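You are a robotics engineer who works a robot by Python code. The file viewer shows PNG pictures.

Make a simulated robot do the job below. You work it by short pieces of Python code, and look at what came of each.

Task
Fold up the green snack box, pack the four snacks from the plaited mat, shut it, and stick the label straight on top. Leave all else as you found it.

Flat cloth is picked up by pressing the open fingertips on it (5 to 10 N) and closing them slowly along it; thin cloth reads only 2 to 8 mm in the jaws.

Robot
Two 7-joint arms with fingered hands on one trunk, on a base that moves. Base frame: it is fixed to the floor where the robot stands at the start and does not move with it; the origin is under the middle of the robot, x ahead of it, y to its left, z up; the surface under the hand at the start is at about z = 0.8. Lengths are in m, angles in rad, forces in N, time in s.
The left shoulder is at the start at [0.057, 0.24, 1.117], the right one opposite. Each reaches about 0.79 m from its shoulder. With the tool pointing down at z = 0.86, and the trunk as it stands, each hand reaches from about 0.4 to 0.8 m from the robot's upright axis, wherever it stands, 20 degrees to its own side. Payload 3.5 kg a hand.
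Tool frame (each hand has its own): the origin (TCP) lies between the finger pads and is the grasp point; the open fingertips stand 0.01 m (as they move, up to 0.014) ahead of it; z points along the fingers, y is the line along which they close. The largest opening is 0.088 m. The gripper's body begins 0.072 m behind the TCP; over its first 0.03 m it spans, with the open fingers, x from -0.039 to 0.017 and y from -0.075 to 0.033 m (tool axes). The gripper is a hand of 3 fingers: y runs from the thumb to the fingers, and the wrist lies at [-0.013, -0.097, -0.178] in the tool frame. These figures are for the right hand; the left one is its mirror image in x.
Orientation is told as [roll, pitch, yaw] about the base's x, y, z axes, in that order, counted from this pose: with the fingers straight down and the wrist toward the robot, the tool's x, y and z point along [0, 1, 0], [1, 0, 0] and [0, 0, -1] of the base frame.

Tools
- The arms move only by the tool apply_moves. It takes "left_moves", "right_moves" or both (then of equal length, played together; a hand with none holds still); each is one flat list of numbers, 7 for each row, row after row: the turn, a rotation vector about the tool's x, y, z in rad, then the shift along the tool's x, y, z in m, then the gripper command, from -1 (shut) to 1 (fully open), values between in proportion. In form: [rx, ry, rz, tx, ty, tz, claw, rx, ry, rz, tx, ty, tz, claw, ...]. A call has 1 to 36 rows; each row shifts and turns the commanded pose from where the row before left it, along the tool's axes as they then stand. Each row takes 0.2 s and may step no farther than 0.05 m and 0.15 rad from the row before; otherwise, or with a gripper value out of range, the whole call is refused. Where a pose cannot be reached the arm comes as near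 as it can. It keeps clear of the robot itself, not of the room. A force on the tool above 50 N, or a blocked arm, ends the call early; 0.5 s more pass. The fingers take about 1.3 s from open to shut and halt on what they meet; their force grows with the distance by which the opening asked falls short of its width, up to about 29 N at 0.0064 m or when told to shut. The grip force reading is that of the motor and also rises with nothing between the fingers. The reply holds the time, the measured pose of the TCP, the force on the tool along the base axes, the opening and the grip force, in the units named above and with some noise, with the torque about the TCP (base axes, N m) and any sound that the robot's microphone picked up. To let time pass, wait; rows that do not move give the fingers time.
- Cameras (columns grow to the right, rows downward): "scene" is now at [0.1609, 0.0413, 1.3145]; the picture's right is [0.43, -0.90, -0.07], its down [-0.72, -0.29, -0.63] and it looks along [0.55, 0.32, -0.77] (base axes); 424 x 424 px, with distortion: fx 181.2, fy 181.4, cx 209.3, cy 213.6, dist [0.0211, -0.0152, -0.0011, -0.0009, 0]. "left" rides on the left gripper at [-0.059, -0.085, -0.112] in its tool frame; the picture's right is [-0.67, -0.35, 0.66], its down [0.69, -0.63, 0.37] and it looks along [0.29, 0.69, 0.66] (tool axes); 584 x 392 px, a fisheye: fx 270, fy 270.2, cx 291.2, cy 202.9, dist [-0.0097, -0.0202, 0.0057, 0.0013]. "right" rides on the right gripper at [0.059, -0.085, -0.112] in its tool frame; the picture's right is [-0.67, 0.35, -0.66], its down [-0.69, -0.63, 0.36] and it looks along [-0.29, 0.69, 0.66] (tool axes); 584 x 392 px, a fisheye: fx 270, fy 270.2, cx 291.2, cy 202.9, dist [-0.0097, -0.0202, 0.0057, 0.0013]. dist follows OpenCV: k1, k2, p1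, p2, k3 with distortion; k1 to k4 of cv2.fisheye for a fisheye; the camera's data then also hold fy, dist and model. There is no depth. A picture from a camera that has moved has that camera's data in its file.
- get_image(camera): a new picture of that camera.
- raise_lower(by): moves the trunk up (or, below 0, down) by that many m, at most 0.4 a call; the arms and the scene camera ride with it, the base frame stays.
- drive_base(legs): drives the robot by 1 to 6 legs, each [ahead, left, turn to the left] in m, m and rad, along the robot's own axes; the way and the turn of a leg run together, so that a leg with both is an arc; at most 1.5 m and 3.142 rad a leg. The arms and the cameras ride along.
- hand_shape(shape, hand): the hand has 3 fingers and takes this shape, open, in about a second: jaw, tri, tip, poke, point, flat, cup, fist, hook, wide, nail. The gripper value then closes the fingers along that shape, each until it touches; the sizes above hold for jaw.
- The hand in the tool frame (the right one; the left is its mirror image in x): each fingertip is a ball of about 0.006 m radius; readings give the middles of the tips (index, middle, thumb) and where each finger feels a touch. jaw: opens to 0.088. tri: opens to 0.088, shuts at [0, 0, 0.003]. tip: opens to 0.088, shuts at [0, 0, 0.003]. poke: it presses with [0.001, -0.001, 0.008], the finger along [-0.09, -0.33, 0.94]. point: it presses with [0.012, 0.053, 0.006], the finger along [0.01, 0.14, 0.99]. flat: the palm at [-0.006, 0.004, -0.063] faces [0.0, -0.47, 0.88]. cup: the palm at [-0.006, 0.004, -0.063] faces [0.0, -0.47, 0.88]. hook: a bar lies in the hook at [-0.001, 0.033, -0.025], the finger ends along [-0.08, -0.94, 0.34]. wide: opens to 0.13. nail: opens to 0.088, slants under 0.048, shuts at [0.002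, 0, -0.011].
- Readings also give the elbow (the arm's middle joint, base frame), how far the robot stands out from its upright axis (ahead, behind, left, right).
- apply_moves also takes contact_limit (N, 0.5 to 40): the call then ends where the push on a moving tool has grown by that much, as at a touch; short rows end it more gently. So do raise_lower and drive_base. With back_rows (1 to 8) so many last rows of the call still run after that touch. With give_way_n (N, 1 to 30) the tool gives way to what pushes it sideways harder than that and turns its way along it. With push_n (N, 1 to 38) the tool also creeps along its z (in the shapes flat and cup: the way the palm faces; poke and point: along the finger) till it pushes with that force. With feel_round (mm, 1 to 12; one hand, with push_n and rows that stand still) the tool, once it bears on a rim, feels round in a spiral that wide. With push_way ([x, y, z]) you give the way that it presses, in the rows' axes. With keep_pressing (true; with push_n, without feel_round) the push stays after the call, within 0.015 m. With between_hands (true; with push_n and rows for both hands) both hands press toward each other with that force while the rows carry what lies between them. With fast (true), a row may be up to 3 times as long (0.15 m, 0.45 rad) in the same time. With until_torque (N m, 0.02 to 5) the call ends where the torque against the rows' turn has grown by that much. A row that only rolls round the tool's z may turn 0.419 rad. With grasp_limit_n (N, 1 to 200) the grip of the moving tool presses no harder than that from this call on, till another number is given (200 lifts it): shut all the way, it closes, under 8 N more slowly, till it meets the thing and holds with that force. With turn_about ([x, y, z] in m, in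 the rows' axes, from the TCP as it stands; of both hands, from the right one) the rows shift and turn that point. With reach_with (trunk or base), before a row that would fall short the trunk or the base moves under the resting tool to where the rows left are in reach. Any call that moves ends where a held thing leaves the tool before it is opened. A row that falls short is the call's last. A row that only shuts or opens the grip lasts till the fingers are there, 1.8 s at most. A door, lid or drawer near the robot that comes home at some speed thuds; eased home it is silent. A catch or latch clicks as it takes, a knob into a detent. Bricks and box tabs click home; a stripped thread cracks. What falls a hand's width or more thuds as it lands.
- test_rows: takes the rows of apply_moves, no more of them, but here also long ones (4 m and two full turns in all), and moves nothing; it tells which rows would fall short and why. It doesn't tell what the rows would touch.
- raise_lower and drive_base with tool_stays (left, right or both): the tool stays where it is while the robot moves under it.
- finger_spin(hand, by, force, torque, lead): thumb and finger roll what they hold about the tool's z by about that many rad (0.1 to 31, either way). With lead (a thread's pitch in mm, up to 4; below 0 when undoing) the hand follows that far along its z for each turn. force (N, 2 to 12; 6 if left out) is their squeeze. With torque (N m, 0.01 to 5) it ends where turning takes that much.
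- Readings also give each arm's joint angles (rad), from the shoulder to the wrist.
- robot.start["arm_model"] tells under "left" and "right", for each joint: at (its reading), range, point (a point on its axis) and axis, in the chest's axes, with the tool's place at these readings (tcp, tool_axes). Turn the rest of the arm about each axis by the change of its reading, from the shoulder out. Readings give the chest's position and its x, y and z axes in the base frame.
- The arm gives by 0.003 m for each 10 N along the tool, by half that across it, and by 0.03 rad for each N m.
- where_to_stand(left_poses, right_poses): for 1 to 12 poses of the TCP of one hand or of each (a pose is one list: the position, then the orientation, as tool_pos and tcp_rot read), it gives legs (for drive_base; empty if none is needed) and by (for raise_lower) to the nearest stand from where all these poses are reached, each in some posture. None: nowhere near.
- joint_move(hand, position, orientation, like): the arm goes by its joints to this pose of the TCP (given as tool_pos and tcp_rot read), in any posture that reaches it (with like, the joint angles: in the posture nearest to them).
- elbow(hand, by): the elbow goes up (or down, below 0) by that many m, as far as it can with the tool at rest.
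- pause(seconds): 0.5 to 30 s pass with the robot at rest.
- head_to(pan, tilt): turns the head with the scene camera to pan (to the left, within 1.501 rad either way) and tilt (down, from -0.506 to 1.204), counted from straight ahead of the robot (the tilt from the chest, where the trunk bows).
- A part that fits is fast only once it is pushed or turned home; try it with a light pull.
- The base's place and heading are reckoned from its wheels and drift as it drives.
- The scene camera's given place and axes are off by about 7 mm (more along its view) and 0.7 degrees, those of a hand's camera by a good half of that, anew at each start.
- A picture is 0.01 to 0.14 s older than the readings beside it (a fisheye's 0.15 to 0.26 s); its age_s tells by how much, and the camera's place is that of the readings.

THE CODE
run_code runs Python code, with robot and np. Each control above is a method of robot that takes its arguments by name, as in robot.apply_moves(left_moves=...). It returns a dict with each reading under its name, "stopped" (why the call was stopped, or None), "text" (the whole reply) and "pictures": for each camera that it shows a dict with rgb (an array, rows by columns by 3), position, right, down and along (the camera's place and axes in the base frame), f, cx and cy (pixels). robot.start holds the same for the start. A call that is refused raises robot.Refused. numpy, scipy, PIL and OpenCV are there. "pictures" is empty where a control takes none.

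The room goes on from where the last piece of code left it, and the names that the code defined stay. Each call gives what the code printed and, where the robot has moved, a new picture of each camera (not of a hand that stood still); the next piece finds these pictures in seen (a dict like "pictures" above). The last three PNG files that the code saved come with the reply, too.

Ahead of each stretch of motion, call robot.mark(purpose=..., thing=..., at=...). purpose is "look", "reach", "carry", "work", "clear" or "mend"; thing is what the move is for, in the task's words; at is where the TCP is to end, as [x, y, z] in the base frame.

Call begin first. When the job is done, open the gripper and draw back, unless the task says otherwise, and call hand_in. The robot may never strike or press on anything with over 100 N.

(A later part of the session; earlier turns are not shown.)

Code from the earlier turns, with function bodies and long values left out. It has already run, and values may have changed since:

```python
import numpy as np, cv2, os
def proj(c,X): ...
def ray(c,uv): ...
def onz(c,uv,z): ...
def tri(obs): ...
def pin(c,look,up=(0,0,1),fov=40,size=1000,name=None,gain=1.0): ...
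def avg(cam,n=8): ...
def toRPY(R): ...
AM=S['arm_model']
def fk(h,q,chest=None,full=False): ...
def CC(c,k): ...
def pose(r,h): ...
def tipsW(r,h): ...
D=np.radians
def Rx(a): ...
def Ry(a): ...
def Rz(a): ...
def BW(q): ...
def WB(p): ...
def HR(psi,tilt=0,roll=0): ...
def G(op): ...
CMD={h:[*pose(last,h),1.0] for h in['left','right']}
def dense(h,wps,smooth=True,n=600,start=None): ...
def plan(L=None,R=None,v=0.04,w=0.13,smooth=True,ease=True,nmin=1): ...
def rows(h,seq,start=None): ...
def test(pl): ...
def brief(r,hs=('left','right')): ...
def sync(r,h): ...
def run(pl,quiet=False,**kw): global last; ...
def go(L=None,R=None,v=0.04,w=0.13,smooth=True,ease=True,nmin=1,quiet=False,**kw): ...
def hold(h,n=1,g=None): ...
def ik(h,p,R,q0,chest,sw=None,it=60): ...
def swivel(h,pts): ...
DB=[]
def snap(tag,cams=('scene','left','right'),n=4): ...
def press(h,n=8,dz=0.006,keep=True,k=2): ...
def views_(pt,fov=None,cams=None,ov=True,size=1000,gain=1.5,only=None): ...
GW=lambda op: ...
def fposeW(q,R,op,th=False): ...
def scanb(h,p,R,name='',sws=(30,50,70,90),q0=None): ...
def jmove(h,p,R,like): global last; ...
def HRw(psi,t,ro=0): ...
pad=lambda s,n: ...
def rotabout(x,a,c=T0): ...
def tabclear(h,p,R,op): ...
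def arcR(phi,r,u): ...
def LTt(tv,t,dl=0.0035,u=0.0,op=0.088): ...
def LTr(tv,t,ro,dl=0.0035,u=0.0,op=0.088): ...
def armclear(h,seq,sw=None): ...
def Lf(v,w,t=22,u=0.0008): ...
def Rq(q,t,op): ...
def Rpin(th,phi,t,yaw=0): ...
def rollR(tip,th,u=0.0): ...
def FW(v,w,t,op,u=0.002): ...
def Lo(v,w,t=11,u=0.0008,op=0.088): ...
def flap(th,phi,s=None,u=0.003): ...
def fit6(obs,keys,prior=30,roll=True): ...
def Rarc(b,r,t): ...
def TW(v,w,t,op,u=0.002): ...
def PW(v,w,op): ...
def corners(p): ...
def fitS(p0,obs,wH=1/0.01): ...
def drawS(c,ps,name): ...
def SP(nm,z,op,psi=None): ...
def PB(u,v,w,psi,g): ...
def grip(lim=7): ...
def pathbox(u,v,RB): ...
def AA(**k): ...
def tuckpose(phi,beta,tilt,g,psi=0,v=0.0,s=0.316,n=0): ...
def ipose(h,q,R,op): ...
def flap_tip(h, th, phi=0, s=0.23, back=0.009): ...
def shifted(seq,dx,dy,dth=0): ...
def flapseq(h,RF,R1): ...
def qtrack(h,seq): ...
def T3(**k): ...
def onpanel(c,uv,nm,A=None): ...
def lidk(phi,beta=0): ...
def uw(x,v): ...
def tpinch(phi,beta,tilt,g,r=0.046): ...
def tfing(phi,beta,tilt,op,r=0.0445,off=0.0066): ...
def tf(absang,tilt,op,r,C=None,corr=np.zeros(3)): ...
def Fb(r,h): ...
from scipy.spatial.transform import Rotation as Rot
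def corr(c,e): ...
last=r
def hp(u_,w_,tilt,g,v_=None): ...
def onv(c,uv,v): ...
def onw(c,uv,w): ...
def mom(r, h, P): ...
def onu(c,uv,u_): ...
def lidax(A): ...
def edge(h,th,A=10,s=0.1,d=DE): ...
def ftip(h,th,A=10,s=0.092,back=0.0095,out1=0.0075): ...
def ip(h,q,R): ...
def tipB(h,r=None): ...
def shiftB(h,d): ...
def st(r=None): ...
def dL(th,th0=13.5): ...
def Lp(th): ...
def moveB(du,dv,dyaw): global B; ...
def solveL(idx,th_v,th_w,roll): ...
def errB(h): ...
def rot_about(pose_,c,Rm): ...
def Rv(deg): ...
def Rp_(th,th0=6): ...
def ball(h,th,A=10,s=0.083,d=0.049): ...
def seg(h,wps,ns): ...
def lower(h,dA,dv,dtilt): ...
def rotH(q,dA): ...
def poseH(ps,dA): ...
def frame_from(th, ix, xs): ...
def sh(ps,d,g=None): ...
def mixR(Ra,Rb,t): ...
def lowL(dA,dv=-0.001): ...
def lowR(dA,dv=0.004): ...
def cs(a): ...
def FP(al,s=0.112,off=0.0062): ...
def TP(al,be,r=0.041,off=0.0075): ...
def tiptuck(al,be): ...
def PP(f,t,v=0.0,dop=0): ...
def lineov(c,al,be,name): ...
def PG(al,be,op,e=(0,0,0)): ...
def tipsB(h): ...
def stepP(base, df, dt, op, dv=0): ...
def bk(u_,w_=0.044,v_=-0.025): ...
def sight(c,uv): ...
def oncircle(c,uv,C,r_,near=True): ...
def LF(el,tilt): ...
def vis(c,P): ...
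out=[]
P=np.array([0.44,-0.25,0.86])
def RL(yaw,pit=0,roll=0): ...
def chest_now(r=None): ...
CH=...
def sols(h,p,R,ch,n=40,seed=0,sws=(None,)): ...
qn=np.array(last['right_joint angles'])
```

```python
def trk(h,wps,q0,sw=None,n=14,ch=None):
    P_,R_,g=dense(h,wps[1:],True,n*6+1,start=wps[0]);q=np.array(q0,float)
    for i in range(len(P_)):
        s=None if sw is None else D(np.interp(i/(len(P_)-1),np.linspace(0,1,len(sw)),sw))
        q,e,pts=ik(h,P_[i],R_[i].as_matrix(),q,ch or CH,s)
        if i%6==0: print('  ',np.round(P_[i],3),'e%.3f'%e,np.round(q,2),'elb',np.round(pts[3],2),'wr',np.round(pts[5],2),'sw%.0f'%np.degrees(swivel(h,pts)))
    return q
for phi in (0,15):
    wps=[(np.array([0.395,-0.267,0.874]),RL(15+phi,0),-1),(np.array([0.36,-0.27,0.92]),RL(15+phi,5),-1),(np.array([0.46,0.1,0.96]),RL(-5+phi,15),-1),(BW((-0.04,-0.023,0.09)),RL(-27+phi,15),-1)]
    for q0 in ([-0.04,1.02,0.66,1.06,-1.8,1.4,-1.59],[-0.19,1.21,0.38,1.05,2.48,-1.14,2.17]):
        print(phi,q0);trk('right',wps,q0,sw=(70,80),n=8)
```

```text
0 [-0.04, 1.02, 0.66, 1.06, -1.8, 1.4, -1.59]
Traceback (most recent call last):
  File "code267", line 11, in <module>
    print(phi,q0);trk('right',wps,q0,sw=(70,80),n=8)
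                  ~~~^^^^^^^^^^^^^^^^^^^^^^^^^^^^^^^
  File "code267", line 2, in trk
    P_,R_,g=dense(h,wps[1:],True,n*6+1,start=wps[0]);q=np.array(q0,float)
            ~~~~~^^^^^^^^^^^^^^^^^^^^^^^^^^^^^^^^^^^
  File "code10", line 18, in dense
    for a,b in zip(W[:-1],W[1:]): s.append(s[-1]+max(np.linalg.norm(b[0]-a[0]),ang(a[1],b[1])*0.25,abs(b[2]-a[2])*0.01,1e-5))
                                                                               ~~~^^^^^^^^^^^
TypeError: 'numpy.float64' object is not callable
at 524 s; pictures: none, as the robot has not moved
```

```python
def ang(A_,B_): return float(Rot.from_matrix(np.asarray(A_).T@np.asarray(B_)).magnitude())
import types
need=set()
for f_ in (go,run,plan,dense,rows,brief,snap,views_,st,sh,press,hold,jmove,T3,pin,tri,onz,BW,WB,seg,ik,fk,swivel,proj,ray,corr,pose,tipsW,tipB,Fb,rot_about,HR,HRw,Rx,Ry,Rz,avg,CC,sync,toRPY):
    def names(co):
        s=set(co.co_names)
        for k_ in co.co_consts:
            if isinstance(k_,types.CodeType): s|=names(k_)
        return s
    need|={n_ for n_ in names(f_.__code__) if n_ in globals()}
print({n_:type(globals()[n_]).__name__ for n_ in need if not callable(globals()[n_])})
for phi in (0,15):
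    wps=[(np.array([0.395,-0.267,0.874]),RL(15+phi,0),-1),(np.array([0.36,-0.27,0.92]),RL(15+phi,5),-1),(np.array([0.46,0.1,0.96]),RL(-5+phi,15),-1),(BW((-0.04,-0.023,0.09)),RL(-27+phi,15),-1)]
    for q0 in ([-0.04,1.02,0.66,1.06,-1.8,1.4,-1.59],[-0.19,1.21,0.38,1.05,2.48,-1.14,2.17]):
        print(phi,q0);trk('right',wps,q0,sw=(70,80),n=8)
```

```text
{'B': 'tuple', 'np': 'module', 'r_': 'ndarray', 'c_': 'int', 'Image': 'module', 'robot': 'Robot', 'CMD': 'dict', 'V': 'dict', 'last': 'dict', 'cv2': 'module', 'AM': 'dict', 'EC': 'dict', 'PV': 'dict', 'DB': 'list', 'R0': 'ndarray'}
0 [-0.04, 1.02, 0.66, 1.06, -1.8, 1.4, -1.59]
   [ 0.395 -0.267  0.874] e0.000 [-0.13  1.13  0.5   1.06 -1.5   1.24 -1.57] elb [ 0.02 -0.1   1.  ] wr [ 0.22 -0.3   0.97] sw70
   [ 0.362 -0.263  0.928] e0.000 [-0.36  1.17  0.72  1.29 -1.64  1.32 -1.34] elb [-0.02 -0.1   1.03] wr [ 0.2  -0.29  1.04] sw71
   [ 0.381 -0.194  0.944] e0.000 [-0.45  1.14  0.75  1.69 -1.84  1.2  -0.83] elb [-0.04 -0.1   1.03] wr [ 0.22 -0.2   1.07] sw73
   [ 0.413 -0.08   0.954] e0.000 [-0.39  1.18  0.63  2.1  -2.24  1.23 -0.18] elb [-0.03 -0.1   1.03] wr [ 0.26 -0.08  1.08] sw74
   [0.445 0.041 0.959] e0.000 [ 0.06  1.31  0.16  2.34 -2.67  1.54  0.35] elb [ 0.07 -0.11  1.04] wr [0.3  0.06 1.1 ] sw75
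   [0.47  0.141 0.959] e0.000 [ 0.74  1.24 -0.52  2.38 -2.98  1.92  0.63] elb [ 0.19 -0.08  1.05] wr [0.33 0.17 1.1 ] sw76
   [0.491 0.234 0.946] e0.000 [ 1.15  0.96 -0.97  2.24 -3.23  2.21  0.8 ] elb [0.29 0.   1.05] wr [0.35 0.28 1.09] sw77
   [0.512 0.327 0.923] e0.000 [ 1.35  0.62 -1.18  1.93 -3.32  2.31  0.95] elb [0.34 0.11 1.05] wr [0.38 0.39 1.06] sw79
   [0.531 0.419 0.892] e0.000 [ 1.47  0.28 -1.28  1.48 -3.25  2.22  1.11] elb [0.35 0.22 1.05] wr [0.41 0.5  1.03] sw80
0 [-0.19, 1.21, 0.38, 1.05, 2.48, -1.14, 2.17]
   [ 0.395 -0.267  0.874] e0.000 [-0.13  1.13  0.49  1.06  2.33 -1.24  2.25] elb [ 0.02 -0.1   1.  ] wr [ 0.22 -0.3   0.97] sw70
   [ 0.362 -0.263  0.928] e0.000 [-0.36  1.17  0.72  1.29  2.24 -1.32  2.55] elb [-0.02 -0.1   1.03] wr [ 0.2  -0.29  1.04] sw71
   [ 0.381 -0.194  0.944] e0.000 [-0.45  1.14  0.75  1.69  1.96 -1.2   2.97] elb [-0.04 -0.1   1.03] wr [ 0.22 -0.2   1.07] sw73
   [ 0.413 -0.08   0.954] e0.000 [-0.39  1.18  0.63  2.1   1.58 -1.23  3.64] elb [-0.03 -0.1   1.03] wr [ 0.26 -0.08  1.08] sw74
   [0.445 0.041 0.959] e0.000 [ 0.06  1.31  0.16  2.34  1.38 -1.54  4.39] elb [ 0.07 -0.11  1.04] wr [0.3  0.06 1.1 ] sw75
   [0.47  0.141 0.959] e0.000 [ 0.74  1.24 -0.52  2.38  1.4  -1.92  5.01] elb [ 0.19 -0.08  1.05] wr [0.33 0.17 1.1 ] sw76
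   [0.491 0.234 0.946] e0.000 [ 1.15  0.96 -0.97  2.23  1.47 -2.21  5.5 ] elb [0.29 0.   1.05] wr [0.35 0.28 1.09] sw78
   [0.512 0.327 0.923] e0.000 [ 1.35  0.62 -1.18  1.93  1.52 -2.31  5.79] elb [0.34 0.11 1.05] wr [0.38 0.39 1.06] sw79
   [0.531 0.419 0.892] e0.000 [ 1.47  0.28 -1.28  1.48  1.47 -2.22  5.83] elb [0.35 0.22 1.05] wr [0.41 0.5  1.03] sw80
15 [-0.04, 1.02, 0.66, 1.06, -1.8, 1.4, -1.59]
   [ 0.395 -0.267  0.874] e0.000 [ 0.18  1.24  0.26  0.59 -1.55  1.68 -2.13] elb [ 0.09 -0.1   1.02] wr [ 0.23 -0.34  0.97] sw70
   [ 0.362 -0.263  0.928] e0.000 [-0.18  1.27  0.58  0.98 -1.62  1.64 -1.82] elb [ 0.02 -0.11  1.04] wr [ 0.21 -0.33  1.04] sw71
   [ 0.381 -0.194  0.944] e0.000 [-0.37  1.2   0.71  1.48 -1.68  1.4  -1.3 ] elb [-0.02 -0.1   1.04] wr [ 0.23 -0.25  1.07] sw73
   [ 0.413 -0.08   0.954] e0.000 [-0.38  1.2   0.65  1.95 -1.94  1.24 -0.64] elb [-0.02 -0.1   1.04] wr [ 0.26 -0.12  1.08] sw74
   [0.445 0.041 0.959] e0.000 [-0.06  1.3   0.3   2.26 -2.36  1.34  0.01] elb [ 0.05 -0.11  1.04] wr [0.3  0.02 1.1 ] sw75
   [0.47  0.141 0.959] e0.000 [ 0.54  1.29 -0.32  2.37 -2.73  1.62  0.43] elb [ 0.16 -0.09  1.05] wr [0.32 0.14 1.1 ] sw76
   [0.491 0.234 0.946] e0.000 [ 1.04  1.06 -0.87  2.3  -3.03  1.9   0.7 ] elb [ 0.26 -0.03  1.05] wr [0.34 0.24 1.09] sw77
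   [0.512 0.327 0.923] e0.000 [ 1.29  0.74 -1.15  2.05 -3.19  2.06  0.88] elb [0.33 0.07 1.05] wr [0.37 0.35 1.06] sw79
   [0.531 0.419 0.892] e0.000 [ 1.43  0.39 -1.28  1.66 -3.2   2.05  1.03] elb [0.35 0.18 1.04] wr [0.39 0.46 1.03] sw80
15 [-0.19, 1.21, 0.38, 1.05, 2.48, -1.14, 2.17]
   [ 0.395 -0.267  0.874] e0.000 [ 0.18  1.24  0.26  0.59  2.61 -1.68  2.03] elb [ 0.09 -0.1   1.02] wr [ 0.23 -0.34  0.97] sw70
   [ 0.362 -0.263  0.928] e0.000 [-0.18  1.27  0.58  0.98  2.5  -1.64  2.31] elb [ 0.02 -0.11  1.04] wr [ 0.21 -0.33  1.04] sw71
   [ 0.381 -0.194  0.944] e0.000 [-0.37  1.2   0.71  1.48  2.26 -1.4   2.64] elb [-0.02 -0.1   1.04] wr [ 0.23 -0.25  1.07] sw73
   [ 0.413 -0.08   0.954] e0.000 [-0.38  1.2   0.65  1.95  1.88 -1.24  3.19] elb [-0.02 -0.1   1.04] wr [ 0.26 -0.12  1.08] sw74
   [0.445 0.041 0.959] e0.000 [-0.06  1.3   0.3   2.26  1.53 -1.34  3.91] elb [ 0.05 -0.11  1.04] wr [0.3  0.02 1.1 ] sw75
   [0.47  0.141 0.959] e0.000 [ 0.54  1.29 -0.32  2.37  1.38 -1.62  4.54] elb [ 0.16 -0.09  1.05] wr [0.32 0.14 1.1 ] sw76
   [0.491 0.234 0.946] e0.000 [ 1.04  1.06 -0.87  2.3   1.33 -1.9   5.06] elb [ 0.26 -0.03  1.05] wr [0.34 0.24 1.09] sw77
   [0.512 0.327 0.923] e0.000 [ 1.29  0.74 -1.15  2.05  1.34 -2.06  5.41] elb [0.33 0.07 1.05] wr [0.37 0.35 1.06] sw79
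   [0.531 0.419 0.892] e0.000 [ 1.43  0.39 -1.28  1.66  1.32 -2.05  5.55] elb [0.35 0.18 1.04] wr [0.39 0.46 1.03] sw80
at 524 s; pictures: none, as the robot has not moved
```

```python
def chest_at(dx,dy,dh=0,dz=0):
    b=np.array([-0.024,0.4256,0]);Rm=Rz(dh)
    return (b+[dx,dy,dz]+Rm@(CH[0]-b),Rm@CH[1])
pp=BW((-0.04,-0.023,0.09))
for phi in (0,15,30):
  for dy,dh in ((0,0),(0.12,0),(0.24,0),(0.36,0)):
    s=''
    for sw_ in (60,80,100,120):
        q,e,pts=ik('right',pp,RL(-27+phi,15),[1.47,0.28,-1.28,1.48,-3.25,2.22,1.11],chest_at(0,dy,dh),D(sw_),it=150)
        s+=' | %d %s%s'%(sw_,np.round(q[3:],2),'' if e<0.002 else 'X')
    print(phi,dy,dh,s)
print('pick')
for phi in (0,15,30):
  for dy,dh in ((0,0),(-0.12,0),(-0.24,0)):
    s=''
    for sw_ in (60,80,100):
        q,e,pts=ik('right',np.array([0.395,-0.267,0.874]),RL(15+phi,0),[-0.04,1.02,0.66,1.06,-1.8,1.4,-1.59],chest_at(0,dy,dh),D(sw_),it=150)
        s+=' | %d %s%s'%(sw_,np.round(q,2),'' if e<0.002 else 'X')
    print(phi,dy,dh,s)
```

```text
0 0 0  | 60 [ 1.48 -3.71  2.44  0.74] | 80 [ 1.48 -3.25  2.22  1.11] | 100 [ 1.48 -2.83  1.95  1.44] | 120 [ 1.48 -2.46  1.65  1.69]
0 0.12 0  | 60 [ 1.82 -3.72  2.46  0.63] | 80 [ 1.83 -3.29  2.21  1.05] | 100 [ 1.83 -2.91  1.92  1.43] | 120 [ 1.83 -2.59  1.6   1.75]
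0 0.24 0  | 60 [ 1.99 -3.57  2.26  0.57] | 80 [ 2.   -3.22  2.03  0.97] | 100 [ 2.01 -2.93  1.76  1.35] | 120 [ 2.01 -2.69  1.47  1.69]
0 0.36 0  | 60 [ 2.   -3.33  1.97  0.48] | 80 [ 2.01 -3.06  1.75  0.85] | 100 [ 2.02 -2.85  1.5   1.2 ] | 120 [ 2.02 -2.71  1.23  1.54]
15 0 0  | 60 [ 1.66 -3.58  2.25  0.67] | 80 [ 1.66 -3.2   2.05  1.03] | 100 [ 1.67 -2.84  1.79  1.36] | 120 [ 1.66 -2.53  1.5   1.65]
15 0.12 0  | 60 [ 1.95 -3.53  2.2   0.58] | 80 [ 1.96 -3.2   1.98  0.97] | 100 [ 1.96 -2.91  1.72  1.33] | 120 [ 1.96 -2.67  1.43  1.66]
15 0.24 0  | 60 [ 2.08 -3.35  1.99  0.48] | 80 [ 2.09 -3.09  1.77  0.85] | 100 [ 2.1  -2.89  1.52  1.21] | 120 [ 2.09 -2.75  1.26  1.57]
15 0.36 0  | 60 [ 2.03 -3.09  1.73  0.31] | 80 [ 2.04 -2.88  1.49  0.66] | 100 [ 2.06 -2.74  1.24  1.  ] | 120 [ 2.06 -2.69  0.98  1.38]
30 0 0  | 60 [ 1.79 -3.41  2.04  0.59] | 80 [ 1.8  -3.11  1.84  0.93] | 100 [ 1.8  -2.83  1.59  1.26] | 120 [ 1.8  -2.6   1.32  1.57]
30 0.12 0  | 60 [ 2.03 -3.32  1.95  0.47] | 80 [ 2.04 -3.07  1.73  0.84] | 100 [ 2.05 -2.87  1.48  1.2 ] | 120 [ 2.04 -2.73  1.22  1.54]
30 0.24 0  | 60 [ 2.1  -3.1   1.74  0.31] | 80 [ 2.12 -2.91  1.5   0.67] | 100 [ 2.13 -2.78  1.25  1.02] | 120 [ 2.13 -2.75  1.    1.41]
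30 0.36 0  | 60 [ 2.   -2.82  1.53  0.06] | 80 [ 2.01 -2.63  1.26  0.38] | 100 [ 2.03 -2.52  0.98  0.71] | 120 [ 2.04 -2.56  0.7   1.12]
pick
0 0 0  | 60 [-0.07  1.06  0.6   1.06 -1.7   1.35 -1.58] | 80 [-0.18  1.21  0.38  1.05 -1.29  1.15 -1.59] | 100 [-0.26  1.37  0.13  1.05 -0.84  0.99 -1.71]
0 -0.12 0  | 60 [-0.28  0.86  0.63  1.69 -1.89  1.15 -1.09] | 80 [-0.44  1.08  0.49  1.68 -1.54  0.83 -1.04] | 100 [-0.59  1.31  0.36  1.67 -1.06  0.55 -1.17]
0 -0.24 0  | 60 [-0.35  0.76  0.48  2.11 -2.21  1.04 -0.63] | 80 [-0.49  1.03  0.37  2.1  -2.07  0.68 -0.38] | 100 [-0.62  1.32  0.29  2.09 -2.04  0.34 -0.04]
15 0 0  | 60 [ 0.21  1.19  0.41  0.59 -1.75  1.74 -2.13] | 80 [ 0.17  1.28  0.11  0.59 -1.35  1.62 -2.14] | 100 [ 0.18  1.38 -0.24  0.59 -0.96  1.54 -2.18]
15 -0.12 0  | 60 [-0.18  0.94  0.61  1.46 -1.76  1.42 -1.53] | 80 [-0.33  1.14  0.44  1.46 -1.37  1.14 -1.53] | 100 [-0.45  1.35  0.26  1.45 -0.91  0.92 -1.67]
15 -0.24 0  | 60 [-0.29  0.81  0.52  1.94 -1.93  1.21 -1.1 ] | 80 [-0.44  1.07  0.4   1.93 -1.61  0.85 -1.03] | 100 [-0.57  1.33  0.29  1.92 -1.18  0.53 -1.12]
30 0 0  | 60 [ 0.72  1.1   1.62  0.35 -3.79  2.41 -2.88]X | 80 [ 0.52  1.17  1.04  0.25 -2.89  2.17 -2.62]X | 100 [ 0.6   1.14  1.34  0.25 -3.3   2.25 -2.71]X
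30 -0.12 0  | 60 [-0.03  1.04  0.52  1.19 -1.78  1.74 -1.95] | 80 [-0.14  1.21  0.3   1.19 -1.38  1.5  -1.95] | 100 [-0.19  1.4   0.06  1.18 -0.97  1.33 -2.04]
30 -0.24 0  | 60 [-0.19  0.89  0.5   1.75 -1.8   1.46 -1.5 ] | 80 [-0.33  1.13  0.35  1.74 -1.43  1.13 -1.49] | 100 [-0.44  1.38  0.21  1.73 -0.99  0.87 -1.62]
at 524 s; pictures: none, as the robot has not moved
```

```python
gR=GW(0.06)
R_now=CMD['right'][1]
w1=(sh(tuple(CMD['right']),(0.010,-0.004,0.03))[0],R_now,gR)
w2=(BW((0.088,-0.06,0.125)),mixR(R_now,RL(15,20),0.06),gR)
w3=(np.array([0.56,0.14,0.975]),mixR(R_now,RL(15,20),0.42),gR)
w4=(np.array([0.47,-0.06,0.985]),mixR(R_now,RL(15,20),0.78),gR)
w5=(np.array([0.345,-0.27,0.915]),RL(15,12),gR)
w6=(np.array([0.395,-0.267,0.874]),RL(15,0),gR)
w7=(np.array([0.36,-0.27,0.92]),RL(15,5),gR)
w8=(np.array([0.47,0.1,0.96]),RL(-5,15),gR)
w9=(BW((-0.04,-0.023,0.09)),RL(-27,15),gR)
q=trk('right',[tuple(CMD['right']),w1,w2,w3,w4,w5,w6],last['right_joint angles'],sw=(106,90,75),n=12)
trk('right',[w6,w7,w8,w9],q,sw=(75,105,118,118),n=10)
sq=seg('right',[w1,w2,w3,w4,w5,w6,w7,w8,w9],[1,2,5,5,5,2,2,7,7])
test({'right':sq});
```

```text
[0.636 0.363 0.849] e0.000 [ 1.55  0.61 -1.57  0.84 -0.89  0.84  2.02] elb [0.36 0.13 1.09] wr [0.61 0.24 1.01] sw106
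   [0.633 0.337 0.918] e0.000 [ 1.63  0.74 -1.51  0.97 -1.05  0.97  2.03] elb [0.35 0.1  1.13] wr [0.61 0.22 1.08] sw103
   [0.613 0.29  0.946] e0.000 [ 1.64  0.9  -1.44  1.15 -1.23  1.1   1.86] elb [0.34 0.06 1.15] wr [0.59 0.19 1.12] sw101
   [0.592 0.23  0.962] e0.000 [ 1.62  1.06 -1.36  1.31 -1.39  1.24  1.61] elb [0.31 0.02 1.16] wr [0.56 0.15 1.15] sw98
   [0.57  0.166 0.972] e0.000 [ 1.54  1.22 -1.26  1.45 -1.54  1.36  1.33] elb [ 0.28 -0.02  1.16] wr [0.53 0.11 1.16] sw95
   [0.546 0.105 0.978] e0.000 [ 1.39  1.38 -1.09  1.59 -1.67  1.45  1.04] elb [ 0.24 -0.06  1.16] wr [0.5  0.06 1.17] sw93
   [0.519 0.043 0.982] e0.000 [ 1.09  1.53 -0.78  1.71 -1.78  1.51  0.7 ] elb [ 0.18 -0.09  1.15] wr [0.45 0.01 1.17] sw90
   [ 0.49  -0.02   0.984] e0.000 [ 0.55  1.61 -0.24  1.76 -1.85  1.53  0.32] elb [ 0.13 -0.11  1.14] wr [ 0.4  -0.04  1.17] sw88
   [ 0.457 -0.084  0.984] e0.000 [-0.03  1.57  0.33  1.74 -1.87  1.5  -0.07] elb [ 0.07 -0.12  1.12] wr [ 0.35 -0.1   1.16] sw85
   [ 0.412 -0.162  0.971] e0.000 [-0.4   1.44  0.66  1.64 -1.81  1.43 -0.49] elb [ 0.01 -0.12  1.1 ] wr [ 0.29 -0.18  1.13] sw82
   [ 0.368 -0.234  0.948] e0.000 [-0.47  1.32  0.73  1.44 -1.72  1.4  -0.97] elb [-0.02 -0.11  1.08] wr [ 0.23 -0.25  1.1 ] sw80
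   [ 0.345 -0.27   0.919] e0.000 [-0.42  1.24  0.69  1.25 -1.64  1.38 -1.37] elb [-0.02 -0.11  1.05] wr [ 0.19 -0.3   1.05] sw77
   [ 0.395 -0.267  0.874] e0.000 [-0.16  1.17  0.44  1.06 -1.39  1.19 -1.58] elb [ 0.02 -0.1   1.01] wr [ 0.22 -0.3   0.97] sw75
   [ 0.395 -0.267  0.874] e0.000 [-0.16  1.17  0.44  1.06 -1.39  1.19 -1.58] elb [ 0.02 -0.1   1.01] wr [ 0.22 -0.3   0.97] sw75
   [ 0.361 -0.268  0.924] e0.000 [-0.45  1.28  0.61  1.23 -1.36  1.19 -1.42] elb [-0.02 -0.11  1.06] wr [ 0.19 -0.3   1.04] sw84
   [ 0.373 -0.229  0.939] e0.000 [-0.67  1.34  0.67  1.5  -1.32  0.95 -1.08] elb [-0.04 -0.11  1.1 ] wr [ 0.21 -0.25  1.06] sw93
   [ 0.398 -0.153  0.949] e0.000 [-0.89  1.45  0.77  1.83 -1.51  0.68 -0.48] elb [-0.04 -0.11  1.14] wr [ 0.24 -0.16  1.07] sw102
   [ 0.427 -0.058  0.956] e0.000 [-0.97  1.63  0.83  2.1  -2.07  0.66  0.37] elb [ 0.01 -0.11  1.18] wr [ 0.27 -0.05  1.09] sw108
   [0.454 0.039 0.959] e0.000 [ 0.23  1.87 -0.3   2.32 -2.43  0.93  0.94] elb [ 0.09 -0.11  1.2 ] wr [0.3  0.06 1.1 ] sw111
   [0.475 0.12  0.96 ] e0.000 [ 1.92  1.57 -1.97  2.38 -2.65  1.18  1.3 ] elb [ 0.19 -0.07  1.23] wr [0.33 0.15 1.1 ] sw115
   [0.491 0.195 0.953] e0.000 [ 1.94  1.22 -1.92  2.3  -2.67  1.41  1.52] elb [ 0.28 -0.    1.23] wr [0.35 0.24 1.09] sw118
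   [0.506 0.269 0.938] e0.000 [ 1.92  0.9  -1.84  2.12 -2.64  1.57  1.63] elb [0.33 0.08 1.22] wr [0.37 0.32 1.08] sw118
   [0.519 0.344 0.917] e0.000 [ 1.91  0.6  -1.81  1.85 -2.57  1.65  1.68] elb [0.36 0.16 1.19] wr [0.39 0.41 1.06] sw118
   [0.531 0.419 0.892] e0.000 [ 1.89  0.29 -1.79  1.48 -2.49  1.68  1.67] elb [0.36 0.25 1.16] wr [0.41 0.5  1.03] sw118
right hand would fall short: row 35, 36 (row 35: the arm would meet the other arm; short by 0.038 m and 0.052 rad; the last pose is in reach with the trunk moved by 0.1 m; with reach_with the robot looks for a place from which the rows are in reach)
right fingertips at the last pose, as now bent (base frame): [[0.524, 0.419, 0.855], [0.53, 0.431, 0.855], [0.542, 0.415, 0.926]]
at 524 s; pictures: scene
```

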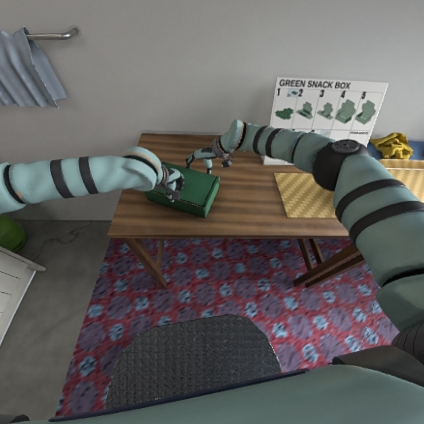

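```python
RP=HR(-85,0,18)
l1=sh(tuple(CMD['left']),(0,0,0.022))
l2=(BW((-0.03,0.04,0.125)),mixR(CMD['left'][1],RP,0.35),G(0.04))
l3=(BW((0.03,0.085,0.13)),RP,G(0.04))
trk('left',[tuple(CMD['left']),l1,l2,l3],last['left_joint angles'],n=5)
pl=plan(L=[l1,l2,l3],R=[w1,w2,w3,w4],v=0.045,w=0.14)
print(len(pl['left']));t_=test(pl)
if 'short' not in t_['text']:
    robot.mark(purpose='clear',thing='green snack box',at=[float(x) for x in w4[0]])
    r=run(pl)
    V=snap('lid_free')
    views_(BW((0,0,0.065)),ov=False,cams=('scene','left'),fov=dict(scene=45,left=90))
```

```text
[0.525 0.446 0.871] e0.000 [ 1.47  0.75 -1.35  1.74  1.22 -1.19  1.35] elb [0.34 0.77 1.09] wr [0.45 0.5  1.05] sw92
   [0.538 0.455 0.915] e0.000 [ 1.52  0.83 -1.3   1.73  1.38 -1.08  0.96] elb [0.34 0.78 1.12] wr [0.46 0.53 1.09] sw92
   [0.57  0.471 0.927] e0.000 [ 1.5   0.84 -1.24  1.55  1.66 -0.96  0.27] elb [0.33 0.79 1.11] wr [0.51 0.56 1.1 ] sw90
   [0.595 0.478 0.93 ] e0.000 [ 1.46  0.77 -1.12  1.33  1.96 -1.05 -0.34] elb [0.34 0.77 1.1 ] wr [0.55 0.58 1.1 ] sw84
   [0.619 0.482 0.931] e0.000 [ 1.47  0.64 -1.01  1.03  2.2  -1.29 -0.82] elb [0.35 0.74 1.09] wr [0.6  0.59 1.1 ] sw77
   [0.643 0.484 0.932] e0.000 [ 1.57  0.42 -0.93  0.52  2.38 -1.63 -1.26] elb [0.36 0.67 1.1 ] wr [0.64 0.59 1.11] sw70
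18
every row is in reach
left fingertips at the last pose, as now bent (base frame): [[0.626, 0.462, 0.928], [0.639, 0.455, 0.933], [0.651, 0.508, 0.93]]
right fingertips at the last pose, as now bent (base frame): [[0.453, -0.052, 0.951], [0.456, -0.038, 0.955], [0.49, -0.072, 1.011]]
t 528.8 stopped: None {}
  left tcpB [0.0287 0.084  0.1305] err [-1.6 -0.3  0.5] 0.012 F [-0.1  0.   0.4] open 0.0389 0.0 elbow [0.3583, 0.6875, 1.0976]
    tipsB [[0.0272, 0.0588, 0.1248], [0.0406, 0.0578, 0.1303], [0.0279, 0.1115, 0.1276]] q [1.543, 0.476, -0.929, 0.651, 2.36, -1.592, -1.215]
  right tcpB [ 0.1226 -0.4752  0.1806] err [-0.4  2.8 -2.4] 0.01 F [ 0.4  0.8 -0.5] open 0.0601 0.1 elbow [0.0883, -0.0997, 1.2198]
    tipsB [[0.1035, -0.4758, 0.1487], [0.1007, -0.4621, 0.1527], [0.1466, -0.477, 0.2089]] q [1.728, 1.939, -1.728, 1.824, -1.471, 1.108, 0.093]
   > left joints allow a turn about the tool's z of: [0.0, -0.873]
   > right joints allow a turn about the tool's z of: [4.189, -1.396]
at 529 s; pictures: scene, right, left, v_scene.png, v_left.png
```

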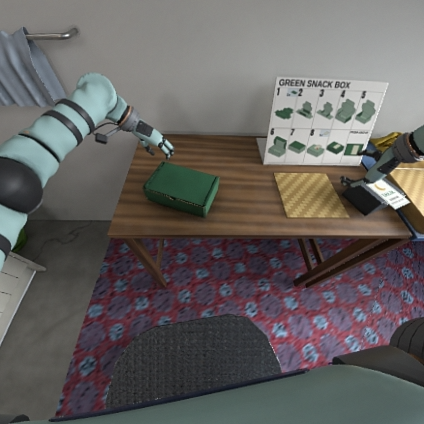

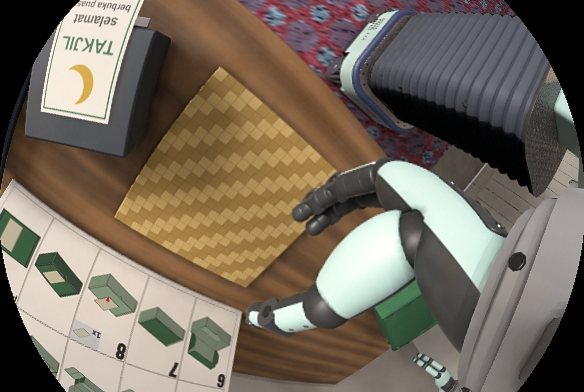

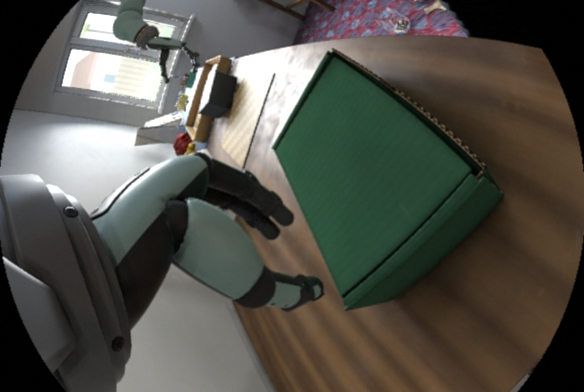

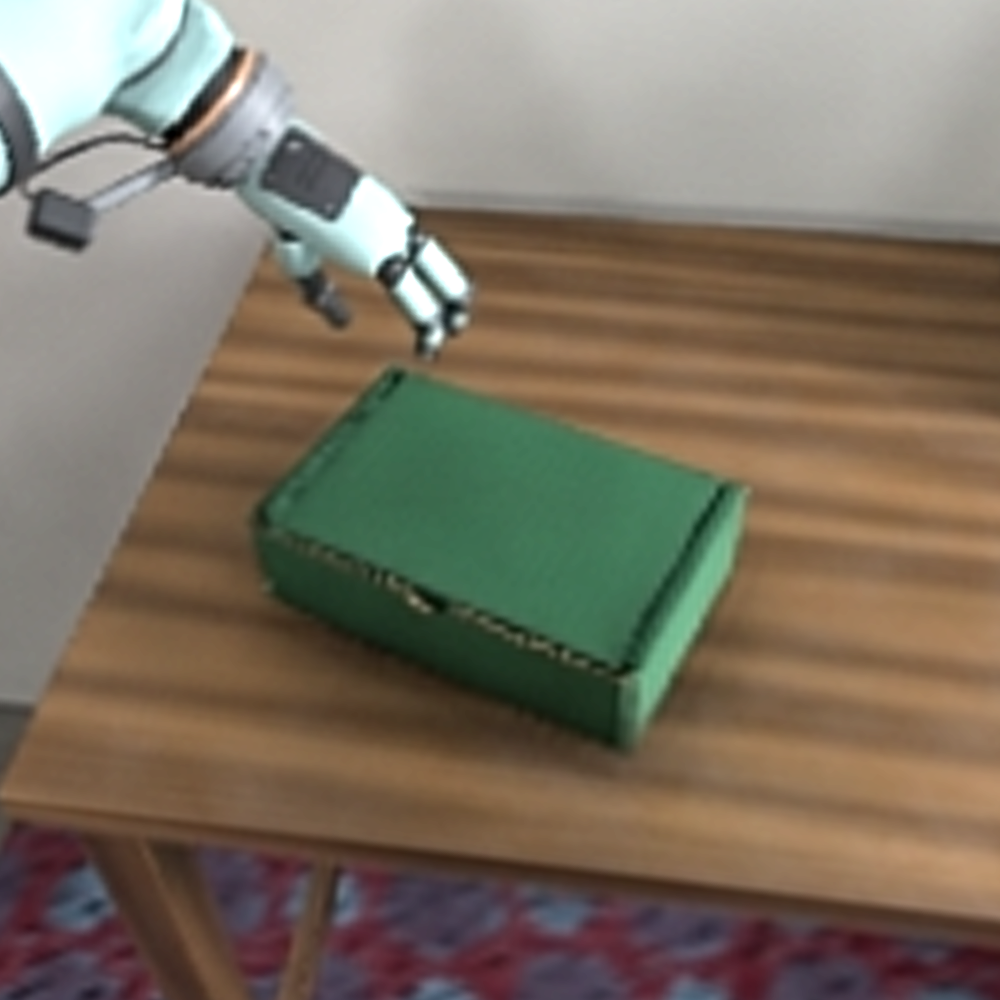

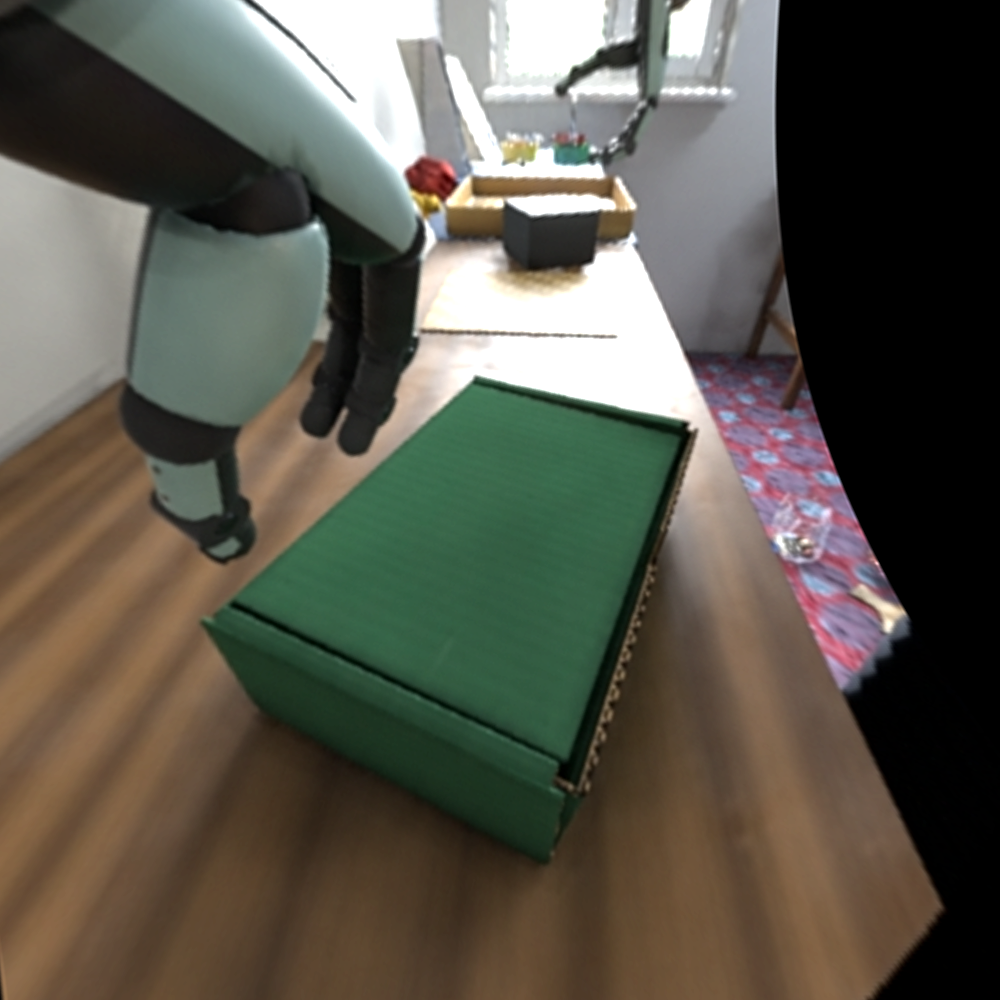

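```python
cR=CC(avg('right',8),'right');cS=CC(avg('scene',8),'scene');cR1=cR
pB=pin(cR,np.array([0.72,-0.2,0.87]),fov=45,size=1200,name='a.png',gain=1.3)
pLb=pin(cR,np.array([0.45,-0.25,0.873]),up=(1,0.27,0),fov=65,size=1100,name='b.png',gain=1.1)
pS=pin(cS,np.array([0.72,-0.2,0.87]),fov=22,size=1000,name='c.png',gain=1.1)
print(cR['position'])
```

```text
[ 0.4071 -0.142   1.0925]
at 529 s; pictures: a.png, b.png, c.png
```

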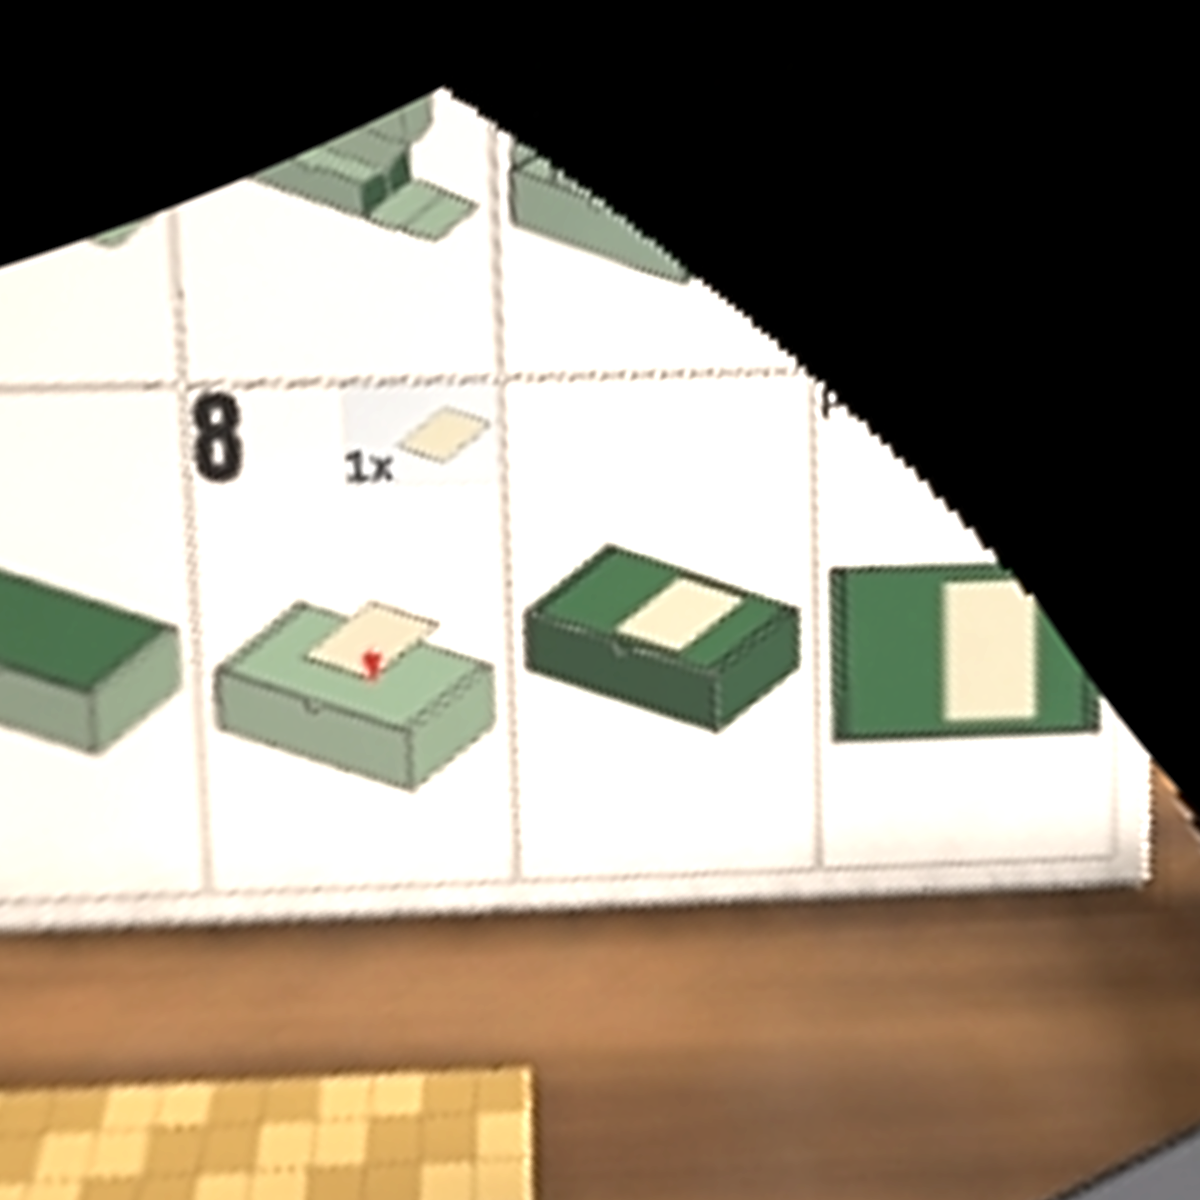

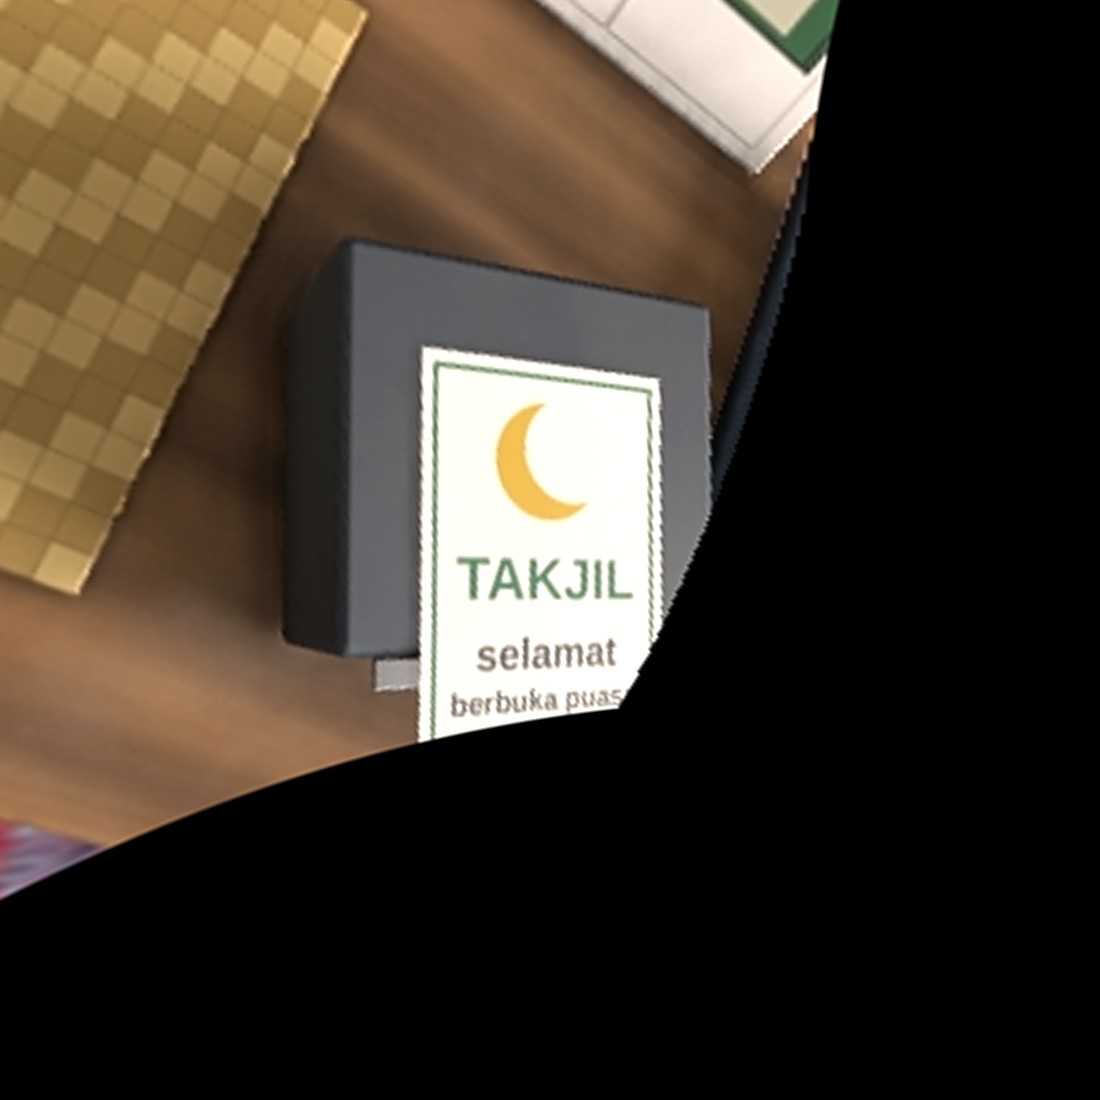

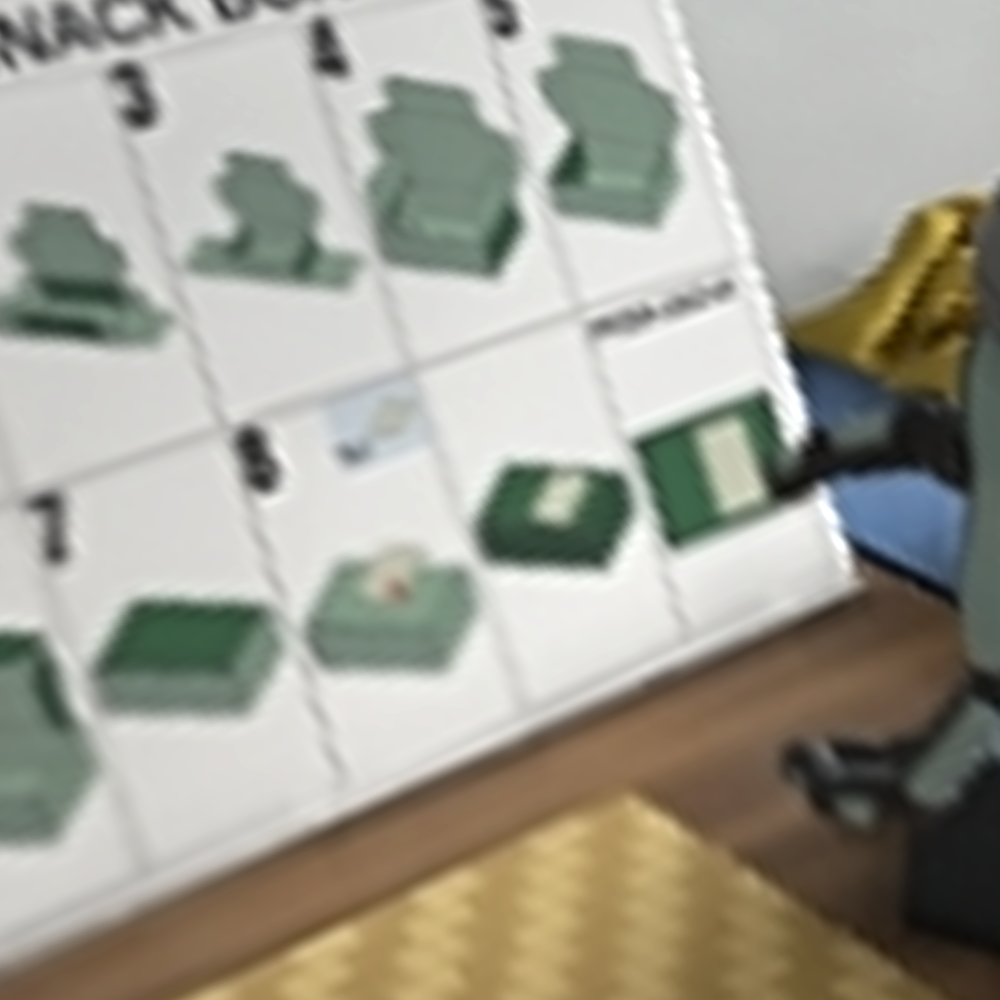

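```python
P=np.array([0.44,-0.25,0.873])
pS=pin(cS,P,up=(1,0,1),fov=18,size=1000,name='a.png',gain=1.0)
p0=pin(CC(robot.start['pictures']['right'],'right'),P,fov=30,name='b.png',gain=0.9)
p1=pin(CC(robot.start['pictures']['scene'],'scene'),P,up=(1,0,1),fov=22,name='c.png',gain=0.9)
for z in (0.868,0.873,0.878):
    print(z,np.round(onz(pLb,[(423,346),(660,379),(418,740),(350,238),(710,305),(345,656),(374,661),(375,690)],z)[:,:2],4).tolist())
print(onz(pLb,[(283,635),(287,320)],0.80))
```

```text
0.868 [[0.4942, -0.1997], [0.515, -0.2762], [0.3901, -0.2273], [0.5143, -0.1729], [0.5466, -0.2887], [0.4072, -0.2019], [0.4077, -0.2098], [0.4004, -0.2121]]
0.873 [[0.4922, -0.1984], [0.5126, -0.2732], [0.3904, -0.2254], [0.5119, -0.1722], [0.5435, -0.2855], [0.4072, -0.2006], [0.4077, -0.2083], [0.4006, -0.2105]]
0.878 [[0.4903, -0.1972], [0.5102, -0.2703], [0.3908, -0.2235], [0.5095, -0.1715], [0.5404, -0.2822], [0.4072, -0.1992], [0.4077, -0.2067], [0.4007, -0.209]]
[[ 0.4091 -0.1983  0.8   ]
 [ 0.5104 -0.1705  0.8   ]]
at 529 s; pictures: a.png, b.png, c.png
```

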